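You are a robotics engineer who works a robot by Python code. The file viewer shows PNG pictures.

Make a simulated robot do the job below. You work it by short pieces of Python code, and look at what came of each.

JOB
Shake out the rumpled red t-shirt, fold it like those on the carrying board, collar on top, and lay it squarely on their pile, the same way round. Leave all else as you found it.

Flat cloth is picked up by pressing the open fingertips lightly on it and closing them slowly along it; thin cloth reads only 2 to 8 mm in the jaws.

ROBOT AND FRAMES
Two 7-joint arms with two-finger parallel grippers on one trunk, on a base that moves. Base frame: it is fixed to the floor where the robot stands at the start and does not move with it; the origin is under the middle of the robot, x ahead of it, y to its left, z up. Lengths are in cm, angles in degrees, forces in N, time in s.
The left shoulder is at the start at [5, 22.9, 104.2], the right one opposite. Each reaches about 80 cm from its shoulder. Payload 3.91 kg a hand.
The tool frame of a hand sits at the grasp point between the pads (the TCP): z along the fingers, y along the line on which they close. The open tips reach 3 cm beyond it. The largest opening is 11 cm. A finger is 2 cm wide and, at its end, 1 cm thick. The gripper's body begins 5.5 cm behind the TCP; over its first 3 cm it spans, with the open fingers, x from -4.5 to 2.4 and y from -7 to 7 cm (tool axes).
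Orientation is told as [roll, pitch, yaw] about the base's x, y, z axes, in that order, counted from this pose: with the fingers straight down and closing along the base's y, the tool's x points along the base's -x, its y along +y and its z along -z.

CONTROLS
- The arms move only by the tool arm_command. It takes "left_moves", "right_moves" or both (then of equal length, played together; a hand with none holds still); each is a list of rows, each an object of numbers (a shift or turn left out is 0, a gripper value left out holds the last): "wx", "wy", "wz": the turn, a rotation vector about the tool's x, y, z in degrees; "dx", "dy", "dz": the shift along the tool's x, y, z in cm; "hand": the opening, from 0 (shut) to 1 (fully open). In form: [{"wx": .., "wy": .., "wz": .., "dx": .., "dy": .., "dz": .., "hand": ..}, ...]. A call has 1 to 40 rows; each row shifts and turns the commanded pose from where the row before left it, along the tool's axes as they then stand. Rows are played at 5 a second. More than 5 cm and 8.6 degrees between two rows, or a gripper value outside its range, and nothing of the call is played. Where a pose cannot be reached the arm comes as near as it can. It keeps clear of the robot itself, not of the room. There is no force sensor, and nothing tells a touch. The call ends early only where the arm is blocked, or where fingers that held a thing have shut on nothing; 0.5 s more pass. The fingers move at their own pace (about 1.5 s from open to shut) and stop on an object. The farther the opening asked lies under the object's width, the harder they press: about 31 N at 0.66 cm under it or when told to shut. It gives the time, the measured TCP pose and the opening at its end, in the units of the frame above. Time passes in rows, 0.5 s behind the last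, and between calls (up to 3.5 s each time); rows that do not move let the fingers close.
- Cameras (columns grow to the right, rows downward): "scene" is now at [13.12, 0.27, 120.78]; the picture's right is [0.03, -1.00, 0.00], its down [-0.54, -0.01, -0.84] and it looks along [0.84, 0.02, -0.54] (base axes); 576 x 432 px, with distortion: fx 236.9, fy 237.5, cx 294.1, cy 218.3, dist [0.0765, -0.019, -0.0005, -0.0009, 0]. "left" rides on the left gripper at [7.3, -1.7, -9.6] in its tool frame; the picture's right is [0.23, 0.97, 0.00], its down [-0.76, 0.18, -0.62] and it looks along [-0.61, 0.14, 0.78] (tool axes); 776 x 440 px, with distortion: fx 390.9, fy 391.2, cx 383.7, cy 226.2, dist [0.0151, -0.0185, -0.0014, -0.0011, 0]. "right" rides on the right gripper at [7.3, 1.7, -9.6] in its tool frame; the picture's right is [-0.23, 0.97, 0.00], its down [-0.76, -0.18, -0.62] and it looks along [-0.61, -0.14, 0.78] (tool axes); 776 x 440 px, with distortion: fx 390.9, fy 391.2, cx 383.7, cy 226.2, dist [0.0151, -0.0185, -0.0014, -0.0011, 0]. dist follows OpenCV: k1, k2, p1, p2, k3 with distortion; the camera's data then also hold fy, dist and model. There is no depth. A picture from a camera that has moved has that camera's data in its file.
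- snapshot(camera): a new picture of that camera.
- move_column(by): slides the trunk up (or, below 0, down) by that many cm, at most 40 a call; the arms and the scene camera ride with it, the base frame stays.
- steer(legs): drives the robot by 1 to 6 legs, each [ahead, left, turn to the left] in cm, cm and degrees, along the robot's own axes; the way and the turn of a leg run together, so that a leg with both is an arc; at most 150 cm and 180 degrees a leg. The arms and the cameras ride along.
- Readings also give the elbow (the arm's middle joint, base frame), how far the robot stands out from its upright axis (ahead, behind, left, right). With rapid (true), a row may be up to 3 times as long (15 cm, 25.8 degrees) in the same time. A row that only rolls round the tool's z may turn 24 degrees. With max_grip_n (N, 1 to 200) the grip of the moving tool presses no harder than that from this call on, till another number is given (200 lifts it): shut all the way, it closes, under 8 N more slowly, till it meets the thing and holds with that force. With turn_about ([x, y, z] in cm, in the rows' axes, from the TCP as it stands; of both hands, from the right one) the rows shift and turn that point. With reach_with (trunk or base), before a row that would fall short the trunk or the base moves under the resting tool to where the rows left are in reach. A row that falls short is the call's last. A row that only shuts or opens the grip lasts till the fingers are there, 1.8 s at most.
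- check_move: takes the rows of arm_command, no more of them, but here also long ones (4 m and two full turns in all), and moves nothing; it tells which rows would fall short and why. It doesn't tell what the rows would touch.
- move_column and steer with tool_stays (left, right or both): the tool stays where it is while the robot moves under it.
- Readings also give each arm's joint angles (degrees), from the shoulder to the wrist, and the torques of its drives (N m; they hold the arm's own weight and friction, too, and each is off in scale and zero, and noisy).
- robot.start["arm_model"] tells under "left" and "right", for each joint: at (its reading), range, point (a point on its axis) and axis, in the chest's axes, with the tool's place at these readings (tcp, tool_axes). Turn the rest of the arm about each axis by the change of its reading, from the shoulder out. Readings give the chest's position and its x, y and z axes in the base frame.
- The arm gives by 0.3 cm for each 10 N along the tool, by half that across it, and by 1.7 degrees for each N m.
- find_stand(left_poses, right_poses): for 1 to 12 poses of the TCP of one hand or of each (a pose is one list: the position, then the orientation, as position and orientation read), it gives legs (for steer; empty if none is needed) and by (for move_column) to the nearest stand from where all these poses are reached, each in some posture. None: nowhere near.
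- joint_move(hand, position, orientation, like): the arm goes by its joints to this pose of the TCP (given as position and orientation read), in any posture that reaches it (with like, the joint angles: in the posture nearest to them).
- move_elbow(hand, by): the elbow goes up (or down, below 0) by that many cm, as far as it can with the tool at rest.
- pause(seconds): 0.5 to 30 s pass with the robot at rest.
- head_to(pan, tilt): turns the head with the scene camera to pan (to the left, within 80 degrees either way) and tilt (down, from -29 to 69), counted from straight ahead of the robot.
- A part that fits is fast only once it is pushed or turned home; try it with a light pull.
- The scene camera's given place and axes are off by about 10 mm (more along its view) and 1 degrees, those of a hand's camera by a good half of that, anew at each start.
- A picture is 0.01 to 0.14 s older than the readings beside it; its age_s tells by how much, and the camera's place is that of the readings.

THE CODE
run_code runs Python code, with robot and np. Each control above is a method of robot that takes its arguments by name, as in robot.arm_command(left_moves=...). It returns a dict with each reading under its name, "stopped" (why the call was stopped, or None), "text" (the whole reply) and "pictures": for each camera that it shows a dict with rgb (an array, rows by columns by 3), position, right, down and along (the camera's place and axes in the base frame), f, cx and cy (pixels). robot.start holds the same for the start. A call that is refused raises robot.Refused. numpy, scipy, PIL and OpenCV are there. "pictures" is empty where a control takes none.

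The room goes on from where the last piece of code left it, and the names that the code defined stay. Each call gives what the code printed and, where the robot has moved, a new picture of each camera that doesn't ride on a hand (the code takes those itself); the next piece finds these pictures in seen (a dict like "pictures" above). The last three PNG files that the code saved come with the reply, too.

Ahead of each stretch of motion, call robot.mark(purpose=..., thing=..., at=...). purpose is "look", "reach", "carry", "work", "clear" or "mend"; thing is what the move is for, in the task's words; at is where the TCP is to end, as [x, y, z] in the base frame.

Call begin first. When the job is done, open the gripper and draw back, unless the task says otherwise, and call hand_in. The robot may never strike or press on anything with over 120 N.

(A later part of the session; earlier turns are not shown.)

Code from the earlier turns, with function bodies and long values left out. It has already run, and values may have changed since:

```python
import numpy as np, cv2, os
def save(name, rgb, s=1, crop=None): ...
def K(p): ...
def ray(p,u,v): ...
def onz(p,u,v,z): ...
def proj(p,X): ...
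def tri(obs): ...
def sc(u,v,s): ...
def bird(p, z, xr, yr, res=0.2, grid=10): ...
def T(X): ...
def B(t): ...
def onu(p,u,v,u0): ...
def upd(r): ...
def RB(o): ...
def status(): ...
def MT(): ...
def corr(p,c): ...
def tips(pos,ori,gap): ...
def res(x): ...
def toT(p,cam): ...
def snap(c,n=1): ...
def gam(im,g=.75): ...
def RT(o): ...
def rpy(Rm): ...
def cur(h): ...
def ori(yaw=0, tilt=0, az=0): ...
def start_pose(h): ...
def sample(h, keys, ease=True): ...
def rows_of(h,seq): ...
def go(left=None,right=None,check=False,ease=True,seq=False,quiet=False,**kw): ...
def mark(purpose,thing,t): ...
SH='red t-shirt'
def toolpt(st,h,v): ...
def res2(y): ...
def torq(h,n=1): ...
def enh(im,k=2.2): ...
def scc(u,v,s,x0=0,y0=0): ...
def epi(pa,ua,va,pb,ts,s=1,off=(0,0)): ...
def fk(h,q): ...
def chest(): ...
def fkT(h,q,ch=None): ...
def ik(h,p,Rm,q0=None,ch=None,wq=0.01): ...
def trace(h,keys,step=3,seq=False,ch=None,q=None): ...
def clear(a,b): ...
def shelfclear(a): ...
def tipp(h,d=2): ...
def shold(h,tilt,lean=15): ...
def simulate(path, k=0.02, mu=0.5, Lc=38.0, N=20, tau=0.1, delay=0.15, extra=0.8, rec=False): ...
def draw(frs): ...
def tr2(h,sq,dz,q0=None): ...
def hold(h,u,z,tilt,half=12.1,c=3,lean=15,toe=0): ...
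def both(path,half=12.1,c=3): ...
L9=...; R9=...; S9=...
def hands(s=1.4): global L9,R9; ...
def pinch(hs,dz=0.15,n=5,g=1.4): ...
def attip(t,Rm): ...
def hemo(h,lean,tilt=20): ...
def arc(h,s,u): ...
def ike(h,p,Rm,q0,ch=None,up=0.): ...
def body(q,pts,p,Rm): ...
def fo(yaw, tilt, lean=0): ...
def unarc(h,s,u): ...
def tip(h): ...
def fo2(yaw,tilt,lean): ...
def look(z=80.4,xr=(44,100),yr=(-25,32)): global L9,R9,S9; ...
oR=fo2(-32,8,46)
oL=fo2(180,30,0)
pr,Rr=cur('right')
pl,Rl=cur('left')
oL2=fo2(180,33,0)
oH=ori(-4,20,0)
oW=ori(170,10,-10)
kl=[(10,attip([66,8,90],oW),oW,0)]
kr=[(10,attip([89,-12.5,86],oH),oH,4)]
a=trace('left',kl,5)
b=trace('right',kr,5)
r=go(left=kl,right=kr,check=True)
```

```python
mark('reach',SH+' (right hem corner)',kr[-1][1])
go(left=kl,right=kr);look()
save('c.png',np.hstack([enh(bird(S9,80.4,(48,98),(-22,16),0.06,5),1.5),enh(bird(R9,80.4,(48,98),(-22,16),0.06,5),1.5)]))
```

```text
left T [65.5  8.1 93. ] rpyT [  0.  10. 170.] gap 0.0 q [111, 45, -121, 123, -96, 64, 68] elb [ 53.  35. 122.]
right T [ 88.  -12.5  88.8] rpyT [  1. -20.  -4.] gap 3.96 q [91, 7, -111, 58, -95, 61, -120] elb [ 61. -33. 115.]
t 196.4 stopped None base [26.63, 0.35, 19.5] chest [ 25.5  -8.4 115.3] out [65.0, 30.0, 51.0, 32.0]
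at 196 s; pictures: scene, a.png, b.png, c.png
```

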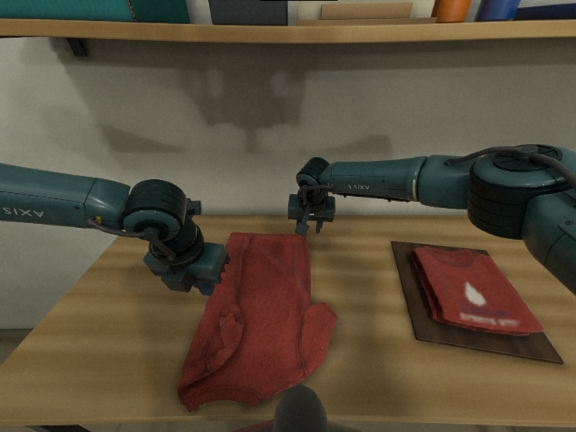

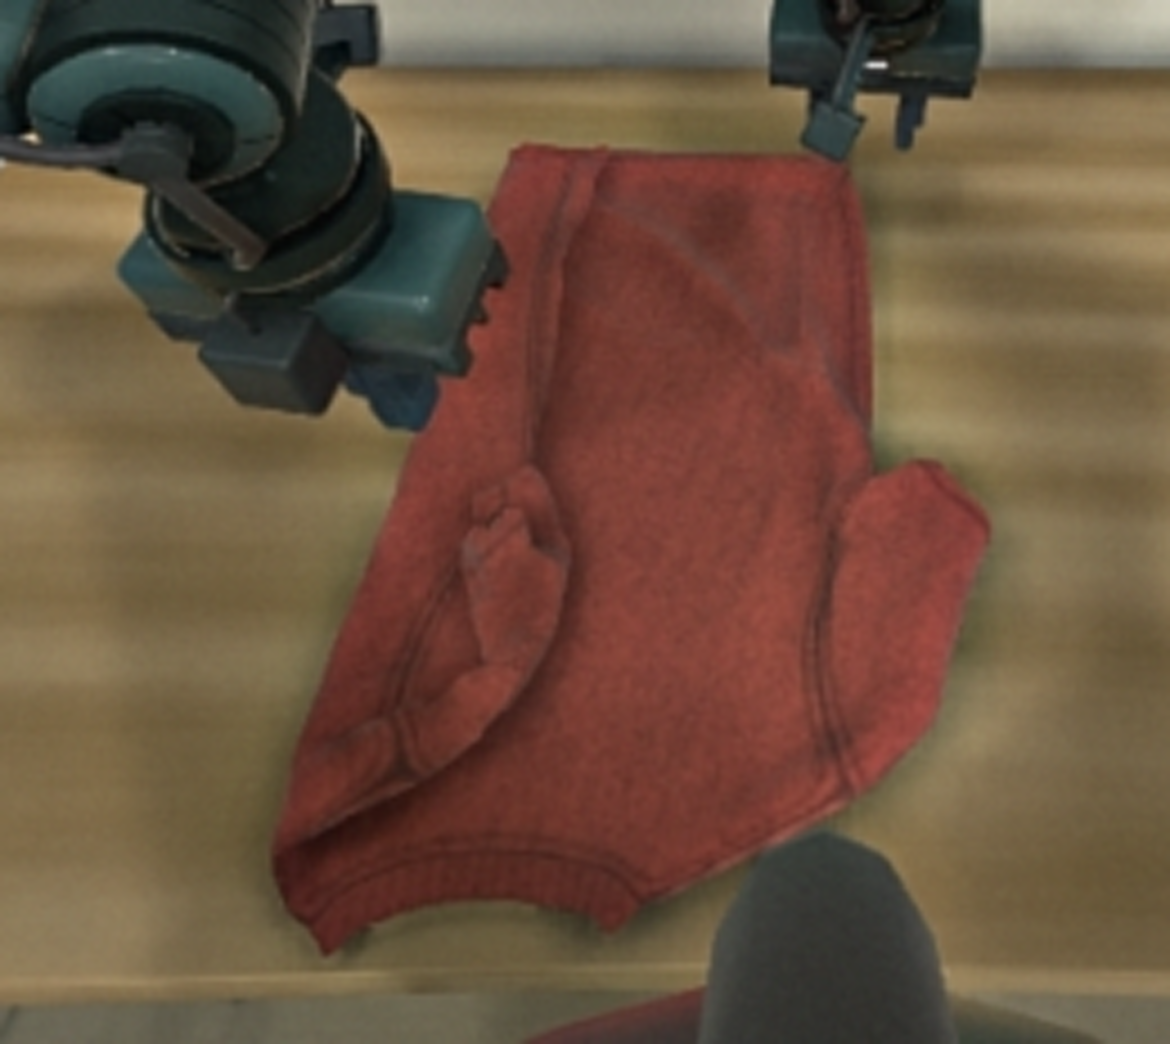

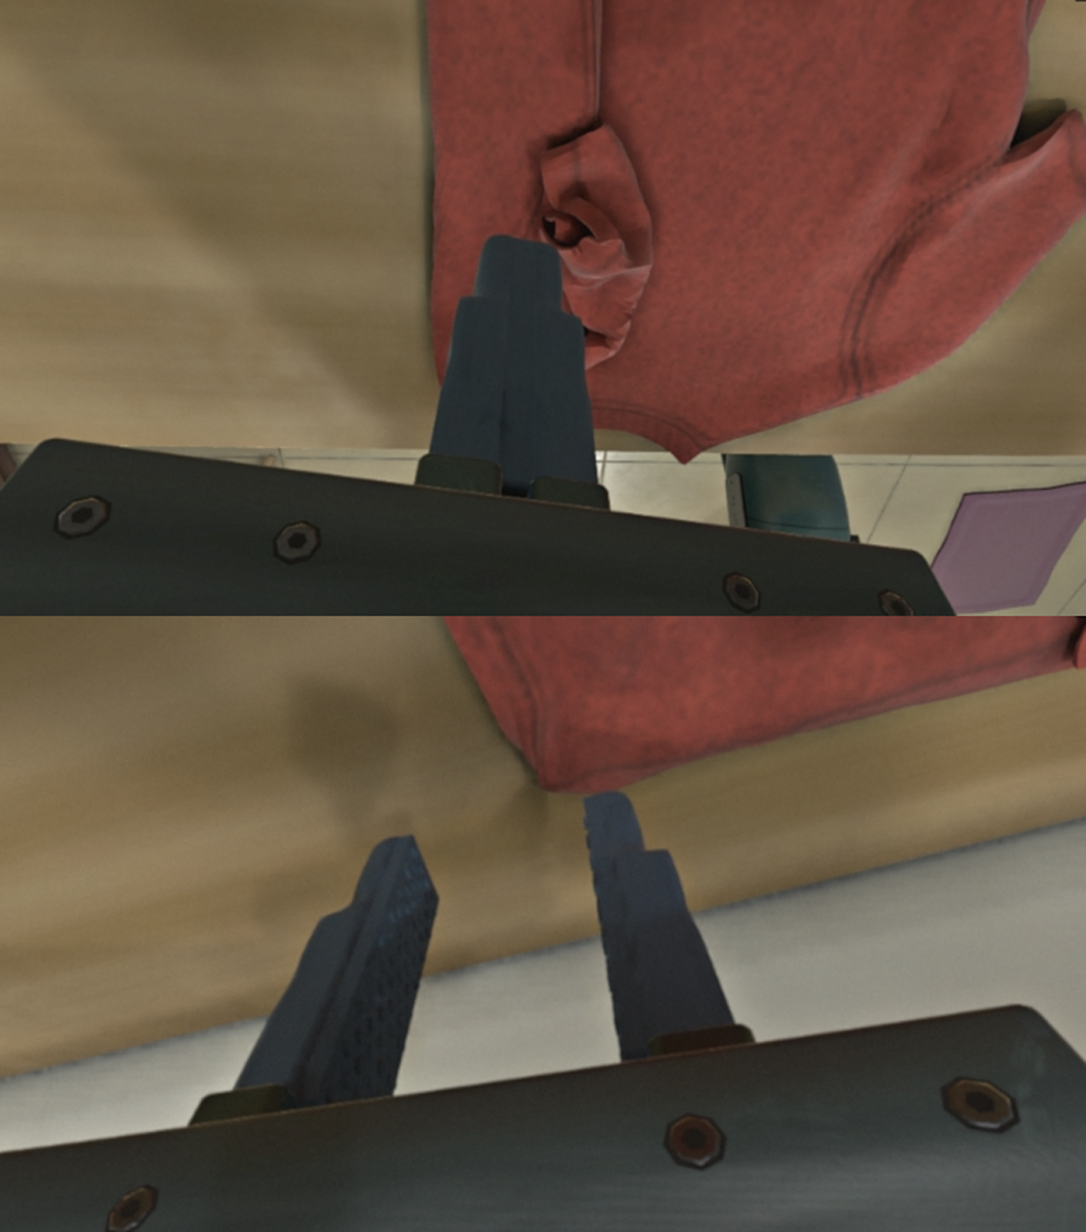

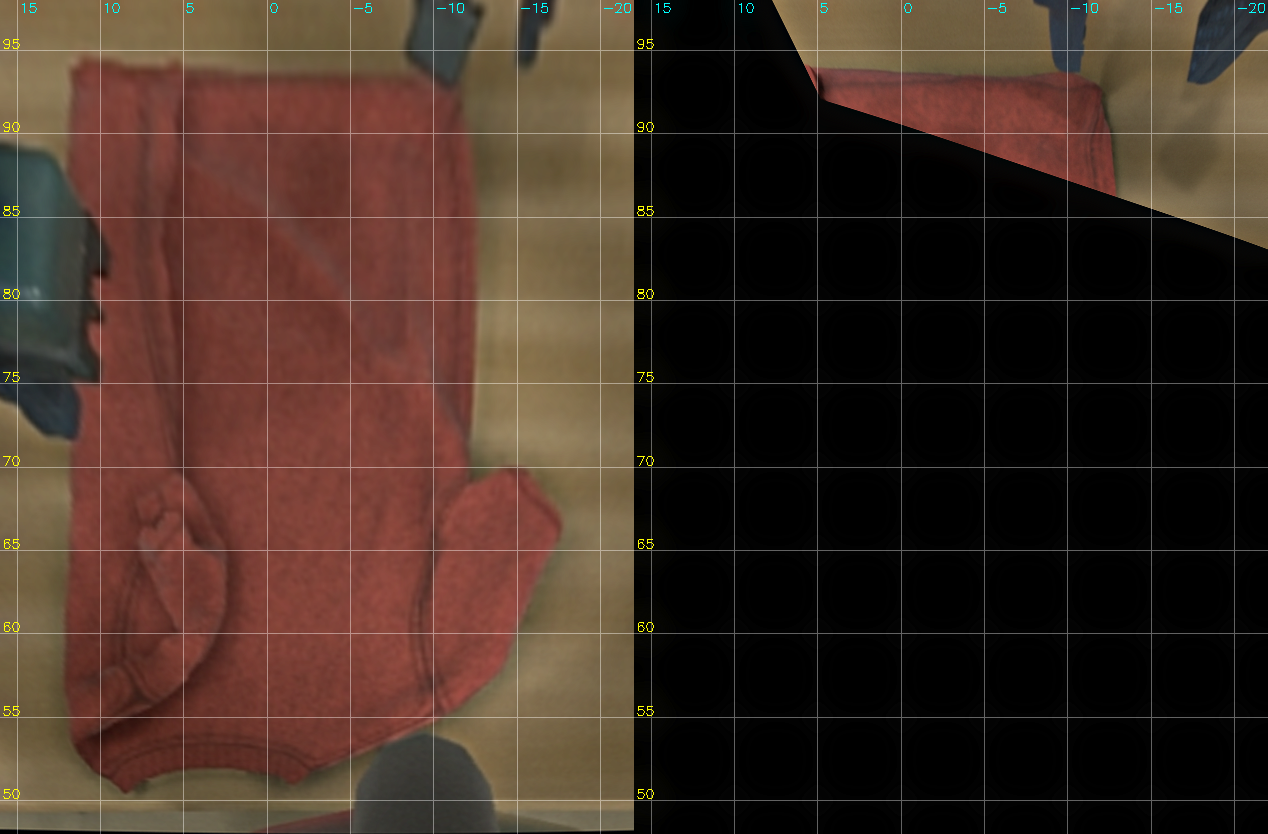

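```python
c=proj(S9,[72,2.75,80])[0].astype(int);x0=int(np.clip(c[0]-130,0,576-260))
for n,a,b in [('lump tip',(620,240),(520,508)),('cuff far',(603,125),(530,465)),('cuff left',(543,152),(478,488)),('crest',(652,266),(570,562)),('collar R',(685,463),(610,932)),('shoulder R',(858,397),(855,795))]:
    print(n,tri([(L9,*scc(*a,1.4)),(S9,*scc(*b,4.5,x0,200))]))
print('hem R',tri([(R9,*scc(543,790-616,1.4)),(S9,*scc(850,172,4.5,x0,200))]))
for z in (80.3,81,81.7,82.4): pass
save('a.png',np.vstack([np.hstack([enh(bird(p,z,(56,74),(-2,14),0.04,2),2.2) for z in(80.5,81.3,82.1)]) for p in (S9,L9)]))
```

```text
lump tip (array([64.93,  4.18, 84.44]), [0.07, 0.07])
cuff far (array([68.63,  4.86, 82.02]), [0.07, 0.07])
cuff left (array([67.5 ,  7.12, 81.89]), [0.1, 0.1])
crest (array([63.28,  2.07, 82.66]), [0.17, 0.17])
collar R (array([50.78, -1.77, 81.21]), [0.08, 0.08])
shoulder R (array([ 55.11, -10.69,  80.69]), [0.0, 0.0])
hem R (array([ 96.29, -12.24,  76.41]), [0.32, 0.32])
at 196 s; pictures: a.png
```

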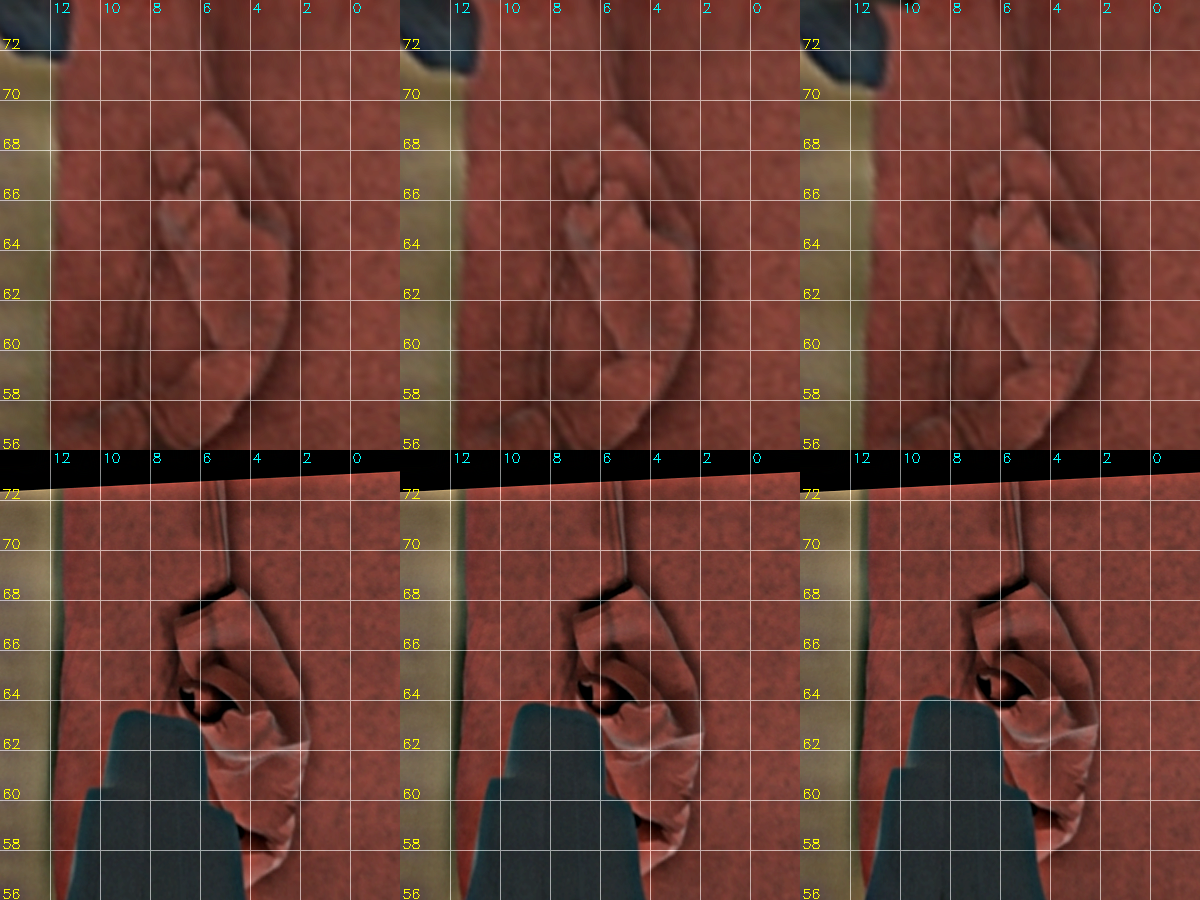

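```python
oW=ori(175,8,-5);oS=ori(165,22,-15);oH=ori(-2,20,-2)
kl=[(3,attip([65.2,9.7,84],oW),oW),(2,attip([65.2,9.3,81.95],oW)),(7,attip([65.2,-1.5,81.9],oW)),(2,attip([65,-5,84],oW)),(4,attip([63.8,-14.5,85.5],oS),oS,4)]
kr=[(8,attip([90.6,-11.6,83.5],oH),oH),(7,attip([91,-11.4,81.6],oH)),(3,attip([91,-11.4,80.1],oH))]
a=trace('left',kl,0);b=trace('right',kr,0);print(clear(a,b))
r=go(left=kl,right=kr,check=True)
if 'every row is in reach' in r['text']:
    mark('work',SH+' (stroke the sleeve flat)',kl[-1][1])
    go(left=kl,right=kr);look();print(kr[-1][1])
```

```text
[15, 16, 16, 16, 15, 15, 14, 12, 11, 9, 8, 6, 6, 6, 5, 3, 2, 1]
18 {'left_moves': (np.float64(3.1), np.float64(4.3)), 'right_moves': (np.float64(0.6), np.float64(0.3))} every row is in reach
left T [ 62.8 -14.2  88.2] rpyT [ -0.  22. 165.] gap 3.99 q [98, 3, -115, 110, -115, 67, 102] elb [ 61.  14. 119.]
right T [ 90.1 -11.4  83.2] rpyT [ -0. -20.  -2.] gap 3.96 q [82, -2, -112, 40, -94, 57, -129] elb [ 61. -29. 111.]
t 200.3 stopped None base [26.63, 0.35, 19.5] chest [ 25.4  -8.4 115.4] out [67.0, 30.0, 30.0, 30.0]
[ 89.97456462 -11.36419101  82.91907786]
at 200 s; pictures: scene, a.png, b.png, c.png
```

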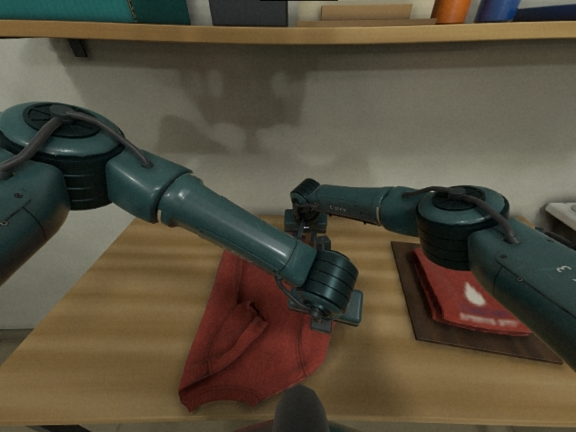

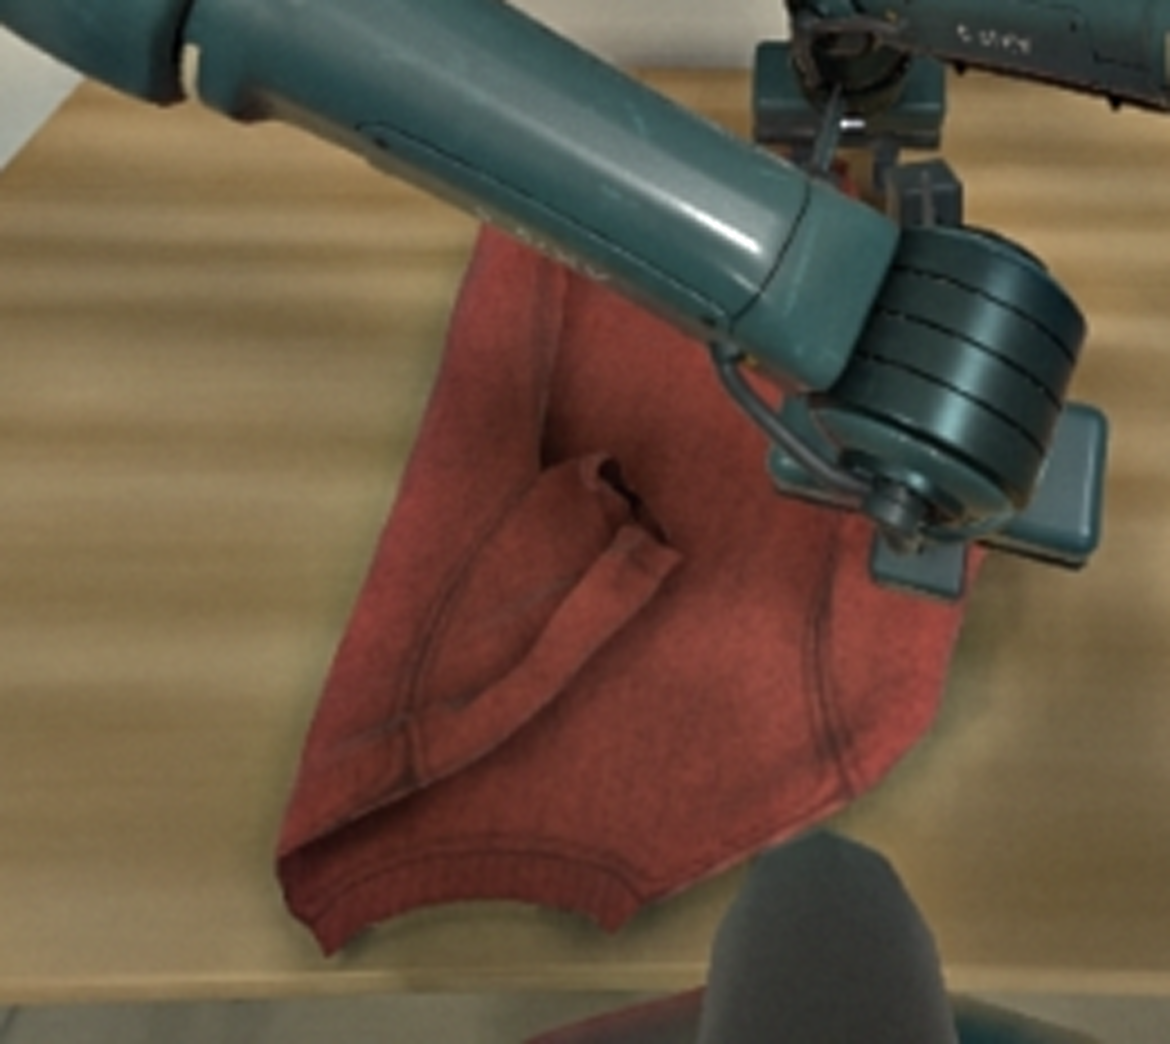

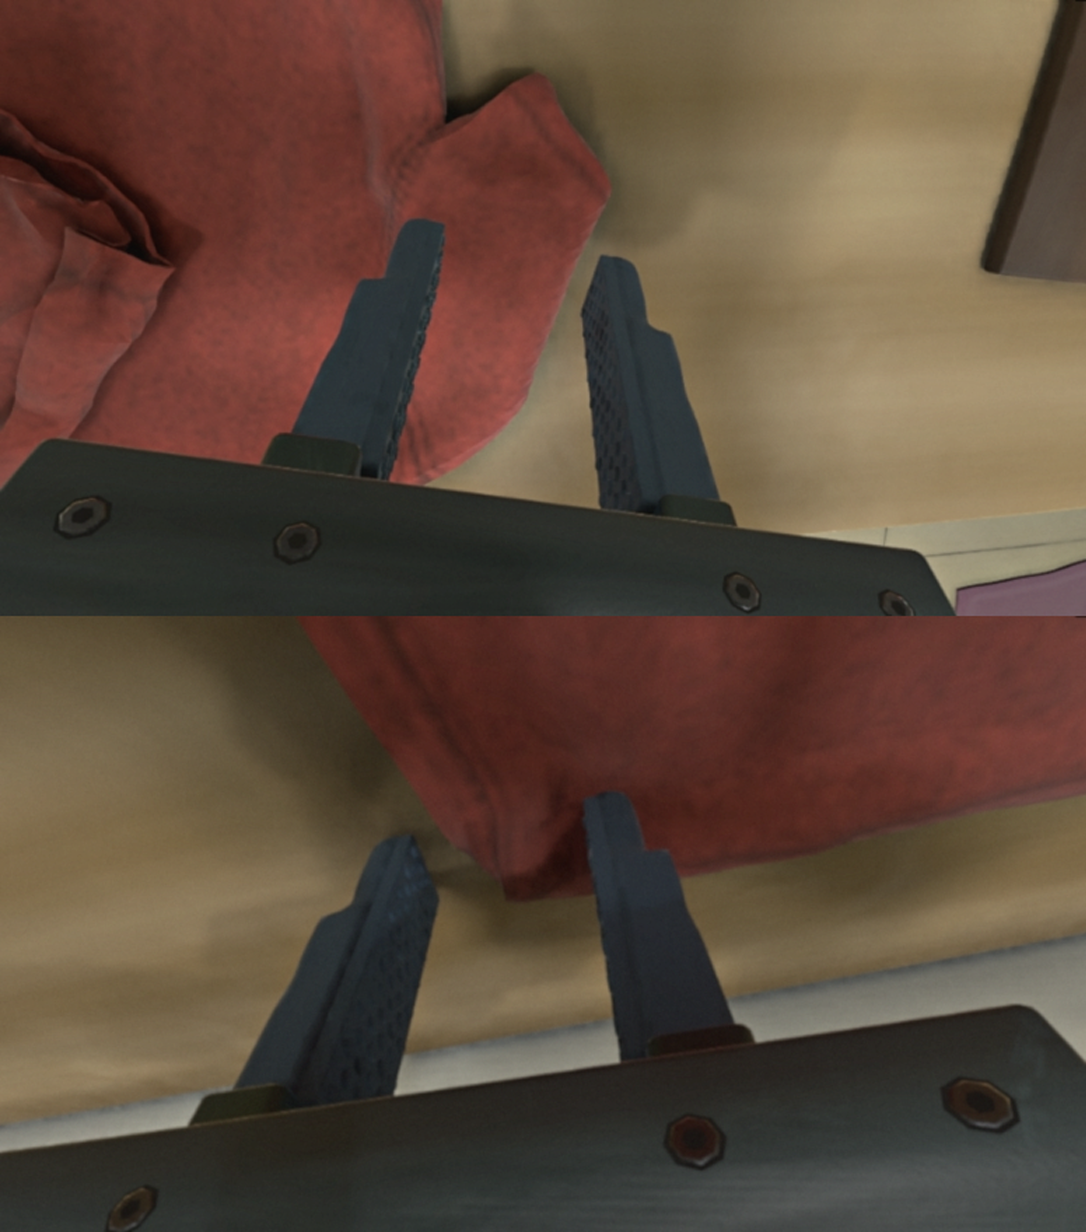

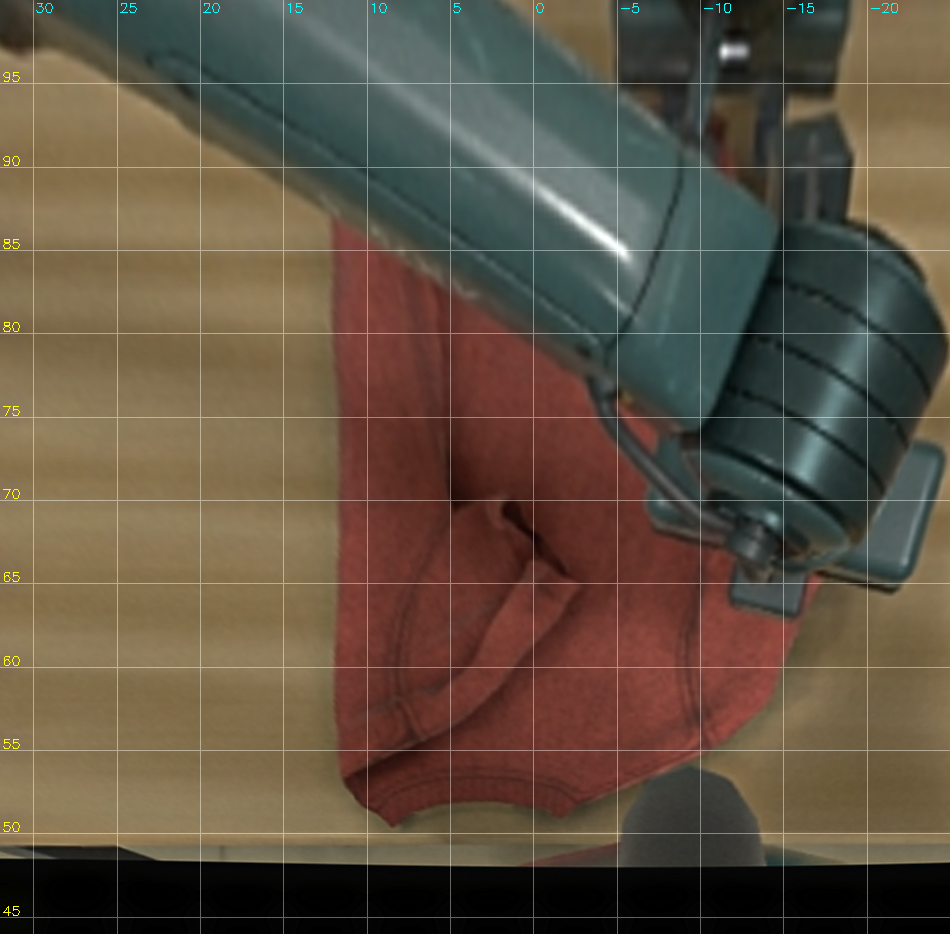

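```python
pr,Rr=cur('right')
mark('reach',SH+' (right hem corner)',pr+[0,1,0])
go(right=[(5,pr+[0,1.0,-.15],None,1.4),(1,None,None,0)],ease=False)
upd(robot.move_elbow(hand='right',by=6));status()
oS=ori(165,25,-15)
kl=[(3,attip([63.4,-15.3,81.8],oS),oS),(2,attip([63.4,-15.3,80.2],oS))]
a=trace('left',kl,0);b=trace('right',[(1,None)],0);print(clear(a,b))
hands()
save('a.png',enh(bird(L9,80.6,(52,76),(-24,-4),0.04,2),1.5))
```

```text
left T [ 62.8 -14.1  88.3] rpyT [ -0.  22. 165.] gap 3.99 q [98, 3, -115, 110, -115, 67, 101] elb [ 61.  14. 119.]
right T [ 90.1 -10.3  83.2] rpyT [  0. -20.  -2.] gap 0.39 q [82, -4, -112, 38, -95, 57, -129] elb [ 61. -27. 110.]
t 206.5 stopped None base [26.63, 0.35, 19.5] chest [ 25.4  -8.4 115.4] out [67.0, 30.0, 30.0, 30.0]
left T [ 62.8 -14.1  88.3] rpyT [ -0.  22. 165.] gap 3.99 q [98, 3, -115, 110, -115, 67, 101] elb [ 61.  14. 119.]
right T [ 90.1 -10.3  83.2] rpyT [  0. -20.  -2.] gap 0.39 q [90, -10, -140, 38, -64, 47, -132] elb [ 61. -25. 114.]
t 207.6 stopped None base [26.63, 0.35, 19.5] chest [ 25.4  -8.4 115.3] out [67.0, 30.0, 30.0, 30.0]
[2, 4, 5, 6, 6]
at 208 s; pictures: scene, b.png, a.png
```

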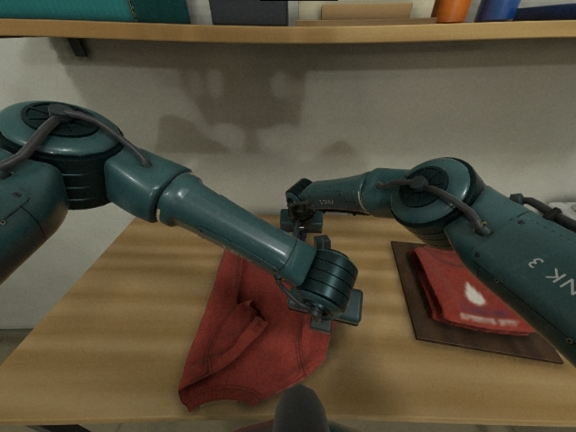

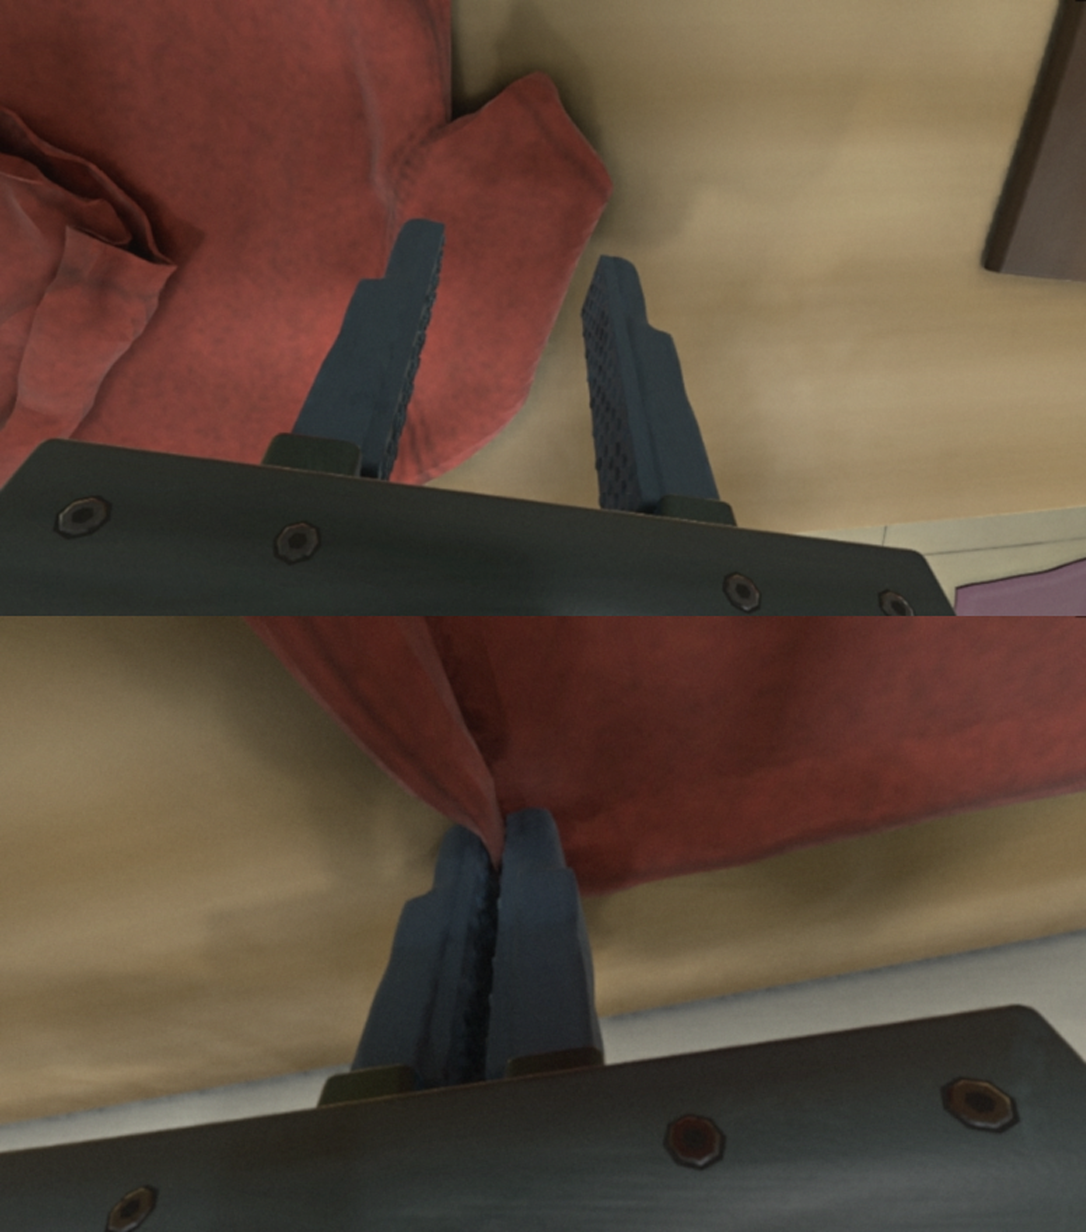

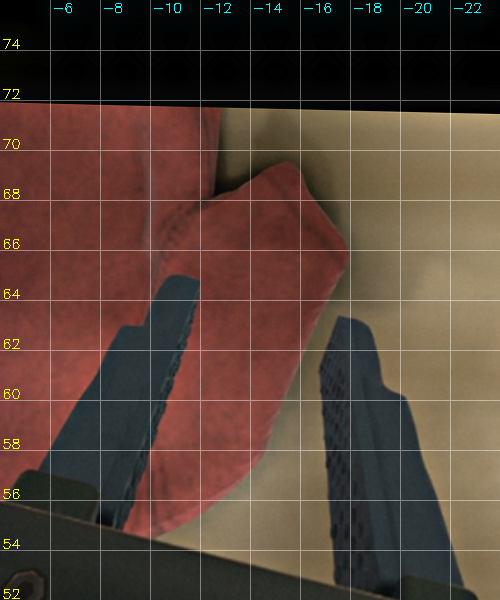

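```python
kl=[(3,attip([63.4,-15.4,81.8],oS),oS),(2,attip([63.4,-15.4,80.15],oS))]
mark('reach',SH+' (right sleeve)',kl[-1][1])
go(left=kl);print(kl[-1][1]);pl,Rl=cur('left')
L10=snap('left',1)
go(left=[(5,pl+[.3,1.2,-.2],None,1.4),(1,None,None,0)],ease=False)
L11=snap('left',1);save('b.png',np.vstack([enh(L10['rgb'],1.3),enh(L11['rgb'],1.3)]),1.4)
print(tip('left'),tip('right'))
tab=[(2,-9.8,82.2,-13.2,83.8,.15),(3,-7.8,84.1,-9.7,87.4,.35),(3,-5.0,84.9,-4.2,88.6,.55),(3,-2.6,83.9,0.2,86.6,.8),(2,-1.8,82.2,1.8,84.2,1)]
kl=[];kr=[]
for n,hw,hz,sw,sz,f in tab:
    oR=fo2(-2+2*f,20+10*f,0);oL=fo2(165+15*f,25-8*f,-30*f)
    kr.append((n,attip([91.1,hw,hz],oR),oR));kl.append((n,attip([63.6-.5*f,sw,sz],oL),oL))
print(kl[-1][2][:,2])
a=trace('left',kl,7);b=trace('right',kr,7);print(clear(a,b))
r=go(left=kl,right=kr,check=True)
```

```text
left T [ 62.2 -15.2  83.1] rpyT [  0.  25. 165.] gap 3.99 q [92, -1, -121, 107, -125, 65, 108] elb [ 61.  12. 115.]
right T [ 90.1 -10.3  83.3] rpyT [  0. -20.  -2.] gap 0.39 q [90, -10, -142, 38, -62, 46, -132] elb [ 61. -25. 114.]
t 209.0 stopped None base [26.63, 0.35, 19.5] chest [ 25.3  -8.4 115.4] out [67.0, 30.0, 30.0, 30.0]
[ 62.17534632 -15.07185504  82.86892336]
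left T [ 62.5 -14.1  83.1] rpyT [  0.  25. 165.] gap 0.33 q [92, 1, -121, 108, -127, 64, 108] elb [ 62.  13. 116.]
right T [ 90.1 -10.3  83.3] rpyT [  0. -20.  -2.] gap 0.39 q [90, -10, -142, 38, -62, 46, -132] elb [ 61. -25. 114.]
t 210.8 stopped None base [26.63, 0.35, 19.5] chest [ 25.3  -8.4 115.4] out [67.0, 30.0, 30.0, 30.0]
[ 63.72166015 -14.4202973   80.40778953] [ 91.13880201 -10.32650838  80.44998771]
[ 0.2923717  -0.47815238 -0.82818421]
left 6 [101, 28, -117, 129, -125, 57, 108] e0.0 elb [ 58.  28. 120.] wr [ 55.   0. 108.]
left 12 [94, 54, -125, 130, -131, 35, 99] e0.0 elb [ 50.  38. 116.] wr [ 57.  12. 102.]
right 6 [96, -14, -143, 41, -63, 46, -126] e0.0 elb [ 60. -22. 117.] wr [ 82.  -6. 105.]
right 12 [90, -21, -146, 33, -68, 43, -121] e0.0 elb [ 59. -19. 114.] wr [ 80.  -2. 101.]
[6, 5, 5, 5, 5, 6, 6, 7, 8, 9, 10, 10, 11]
13 {'left_moves': (np.float64(2.2), np.float64(3.4)), 'right_moves': (np.float64(1.1), np.float64(1.0))} every row is in reach
at 211 s; pictures: scene, b.png
```

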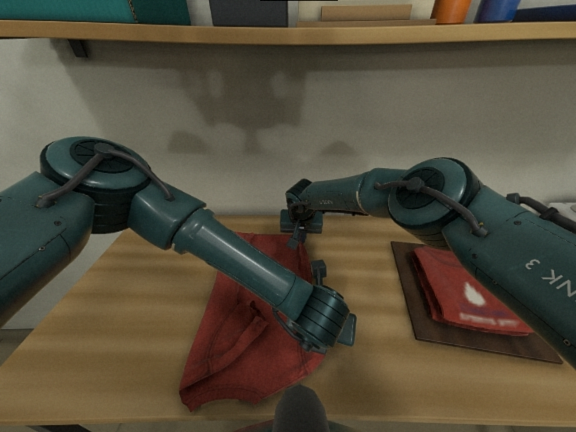

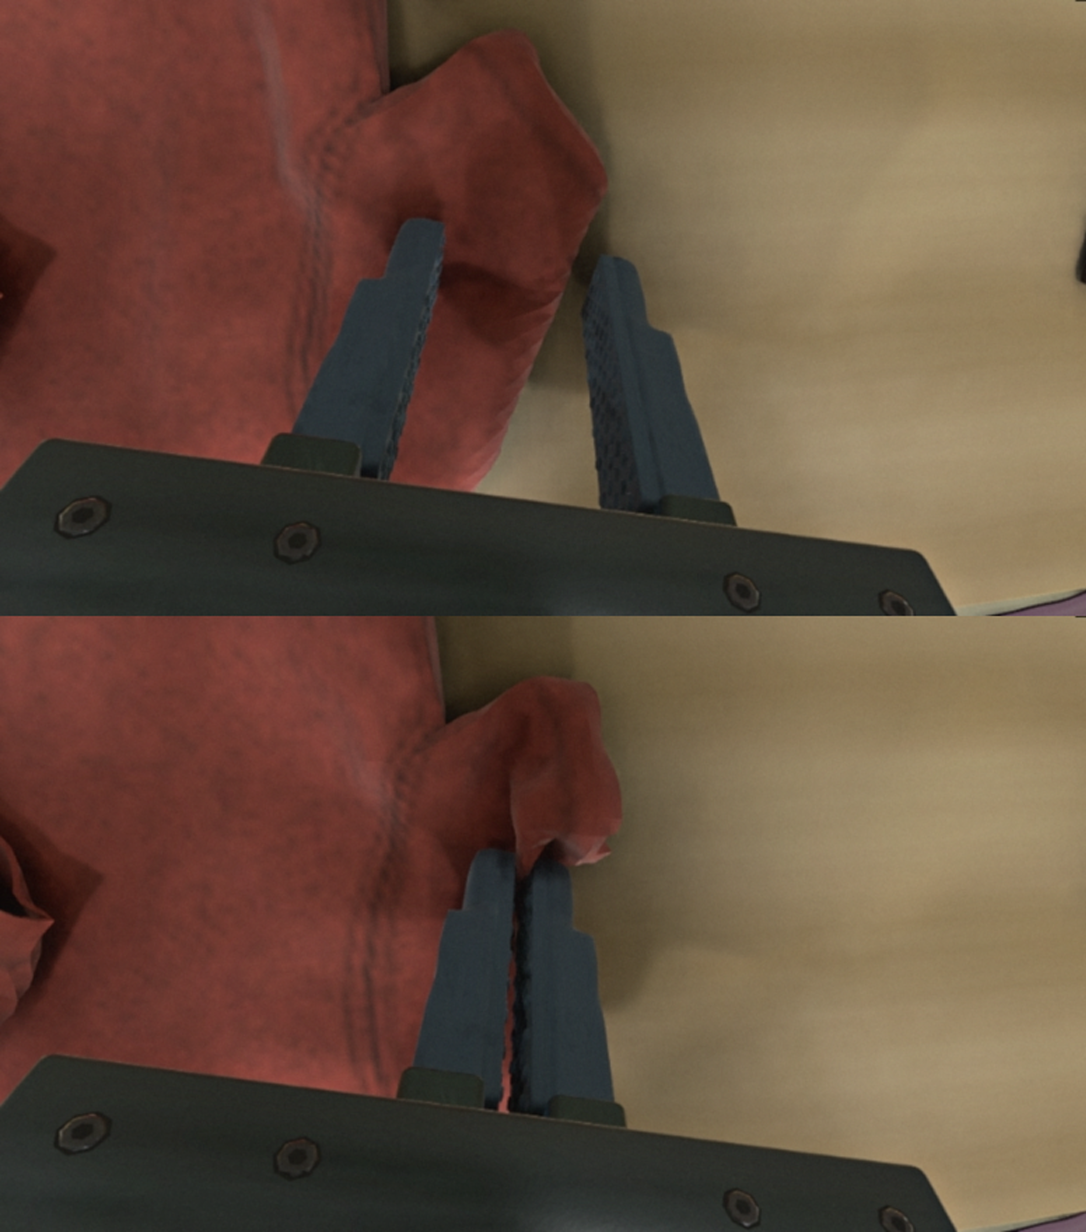

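```python
mark('work',SH+' (fold the right side in)',kl[-1][1])
go(left=kl,right=kr);look(yr=(-22,20))
```

```text
left T [62.2  3.4 86.3] rpyT [  31.   14. -171.] gap 0.3 q [94, 54, -125, 130, -131, 35, 99] elb [ 50.  38. 115.]
right T [89.6 -1.9 84.3] rpyT [ -0. -30.   0.] gap 0.36 q [84, -17, -124, 33, -93, 50, -119] elb [ 59. -21. 111.]
t 213.9 stopped None base [26.63, 0.35, 19.5] chest [ 25.5  -8.4 115.2] out [66.0, 30.0, 54.0, 30.0]
at 214 s; pictures: scene, a.png, b.png, c.png
```

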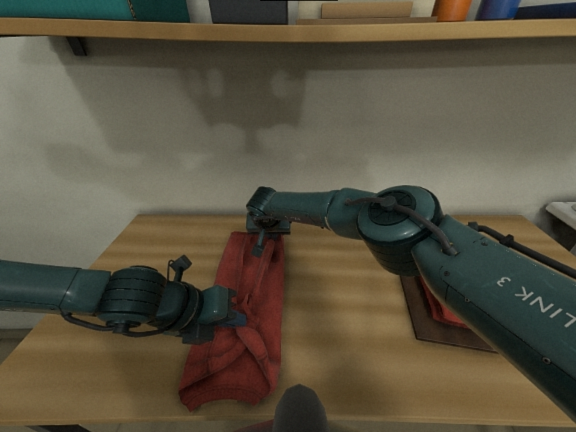

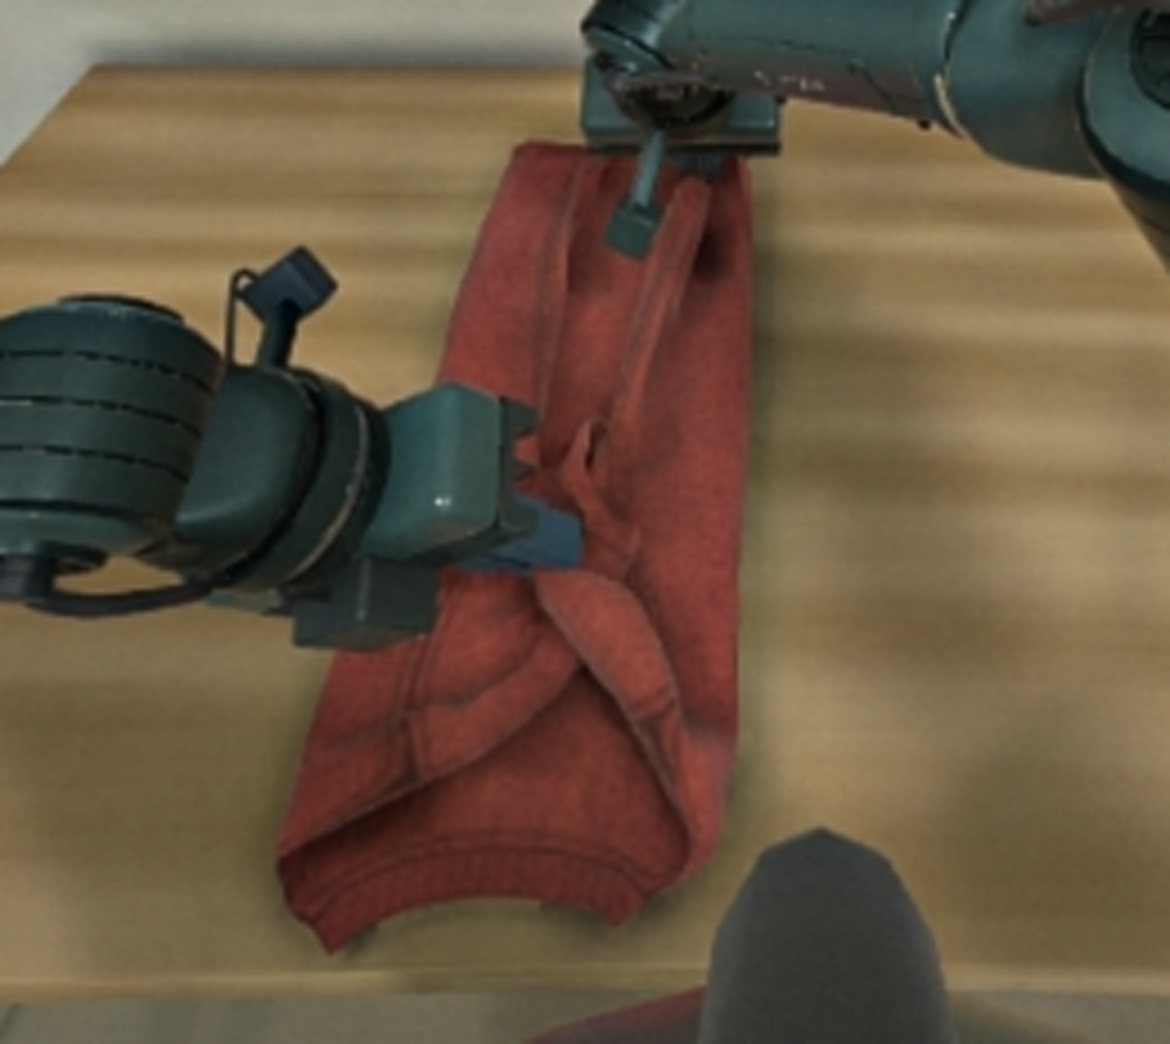

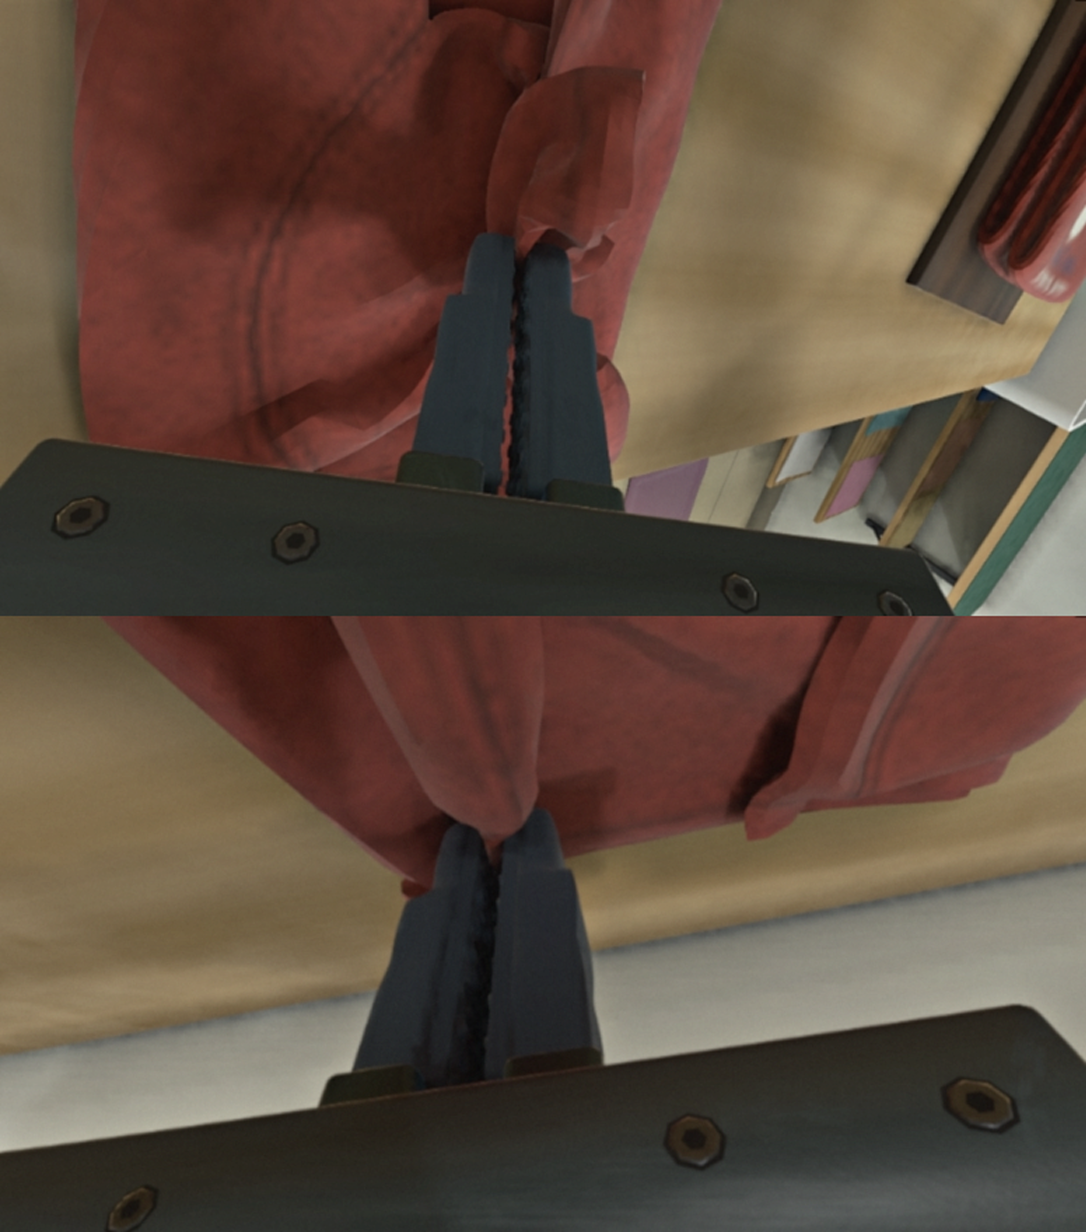

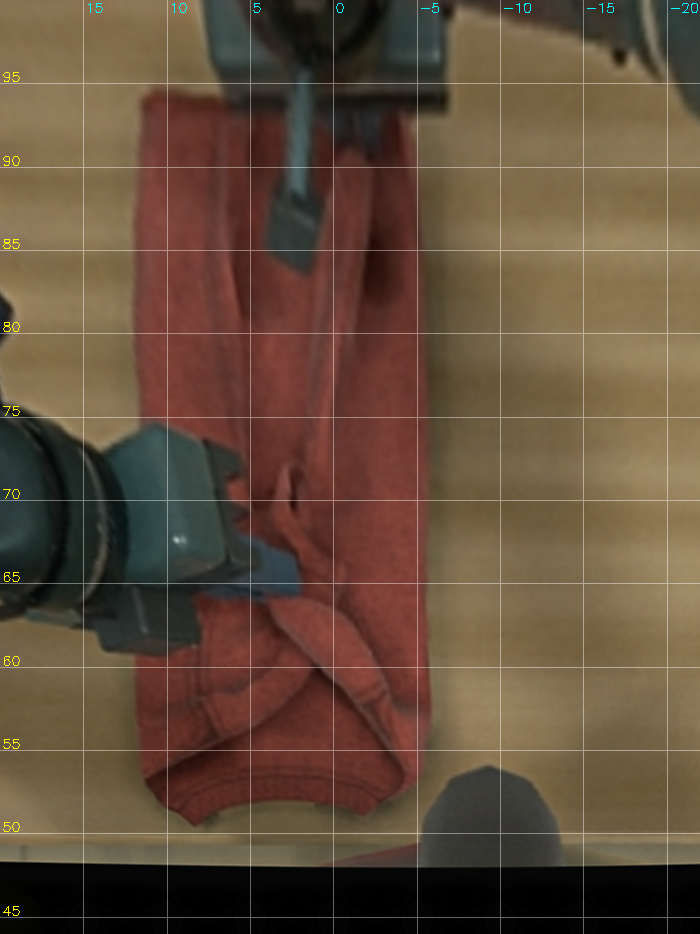

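```python
status()
look()
import inspect
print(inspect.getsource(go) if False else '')
```

```text
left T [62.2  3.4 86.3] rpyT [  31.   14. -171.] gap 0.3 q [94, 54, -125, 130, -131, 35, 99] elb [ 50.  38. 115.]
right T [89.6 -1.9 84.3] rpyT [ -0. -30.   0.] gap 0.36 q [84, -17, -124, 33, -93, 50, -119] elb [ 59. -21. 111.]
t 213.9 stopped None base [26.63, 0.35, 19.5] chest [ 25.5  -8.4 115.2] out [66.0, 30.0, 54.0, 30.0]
at 214 s; pictures: a.png, b.png, c.png
```

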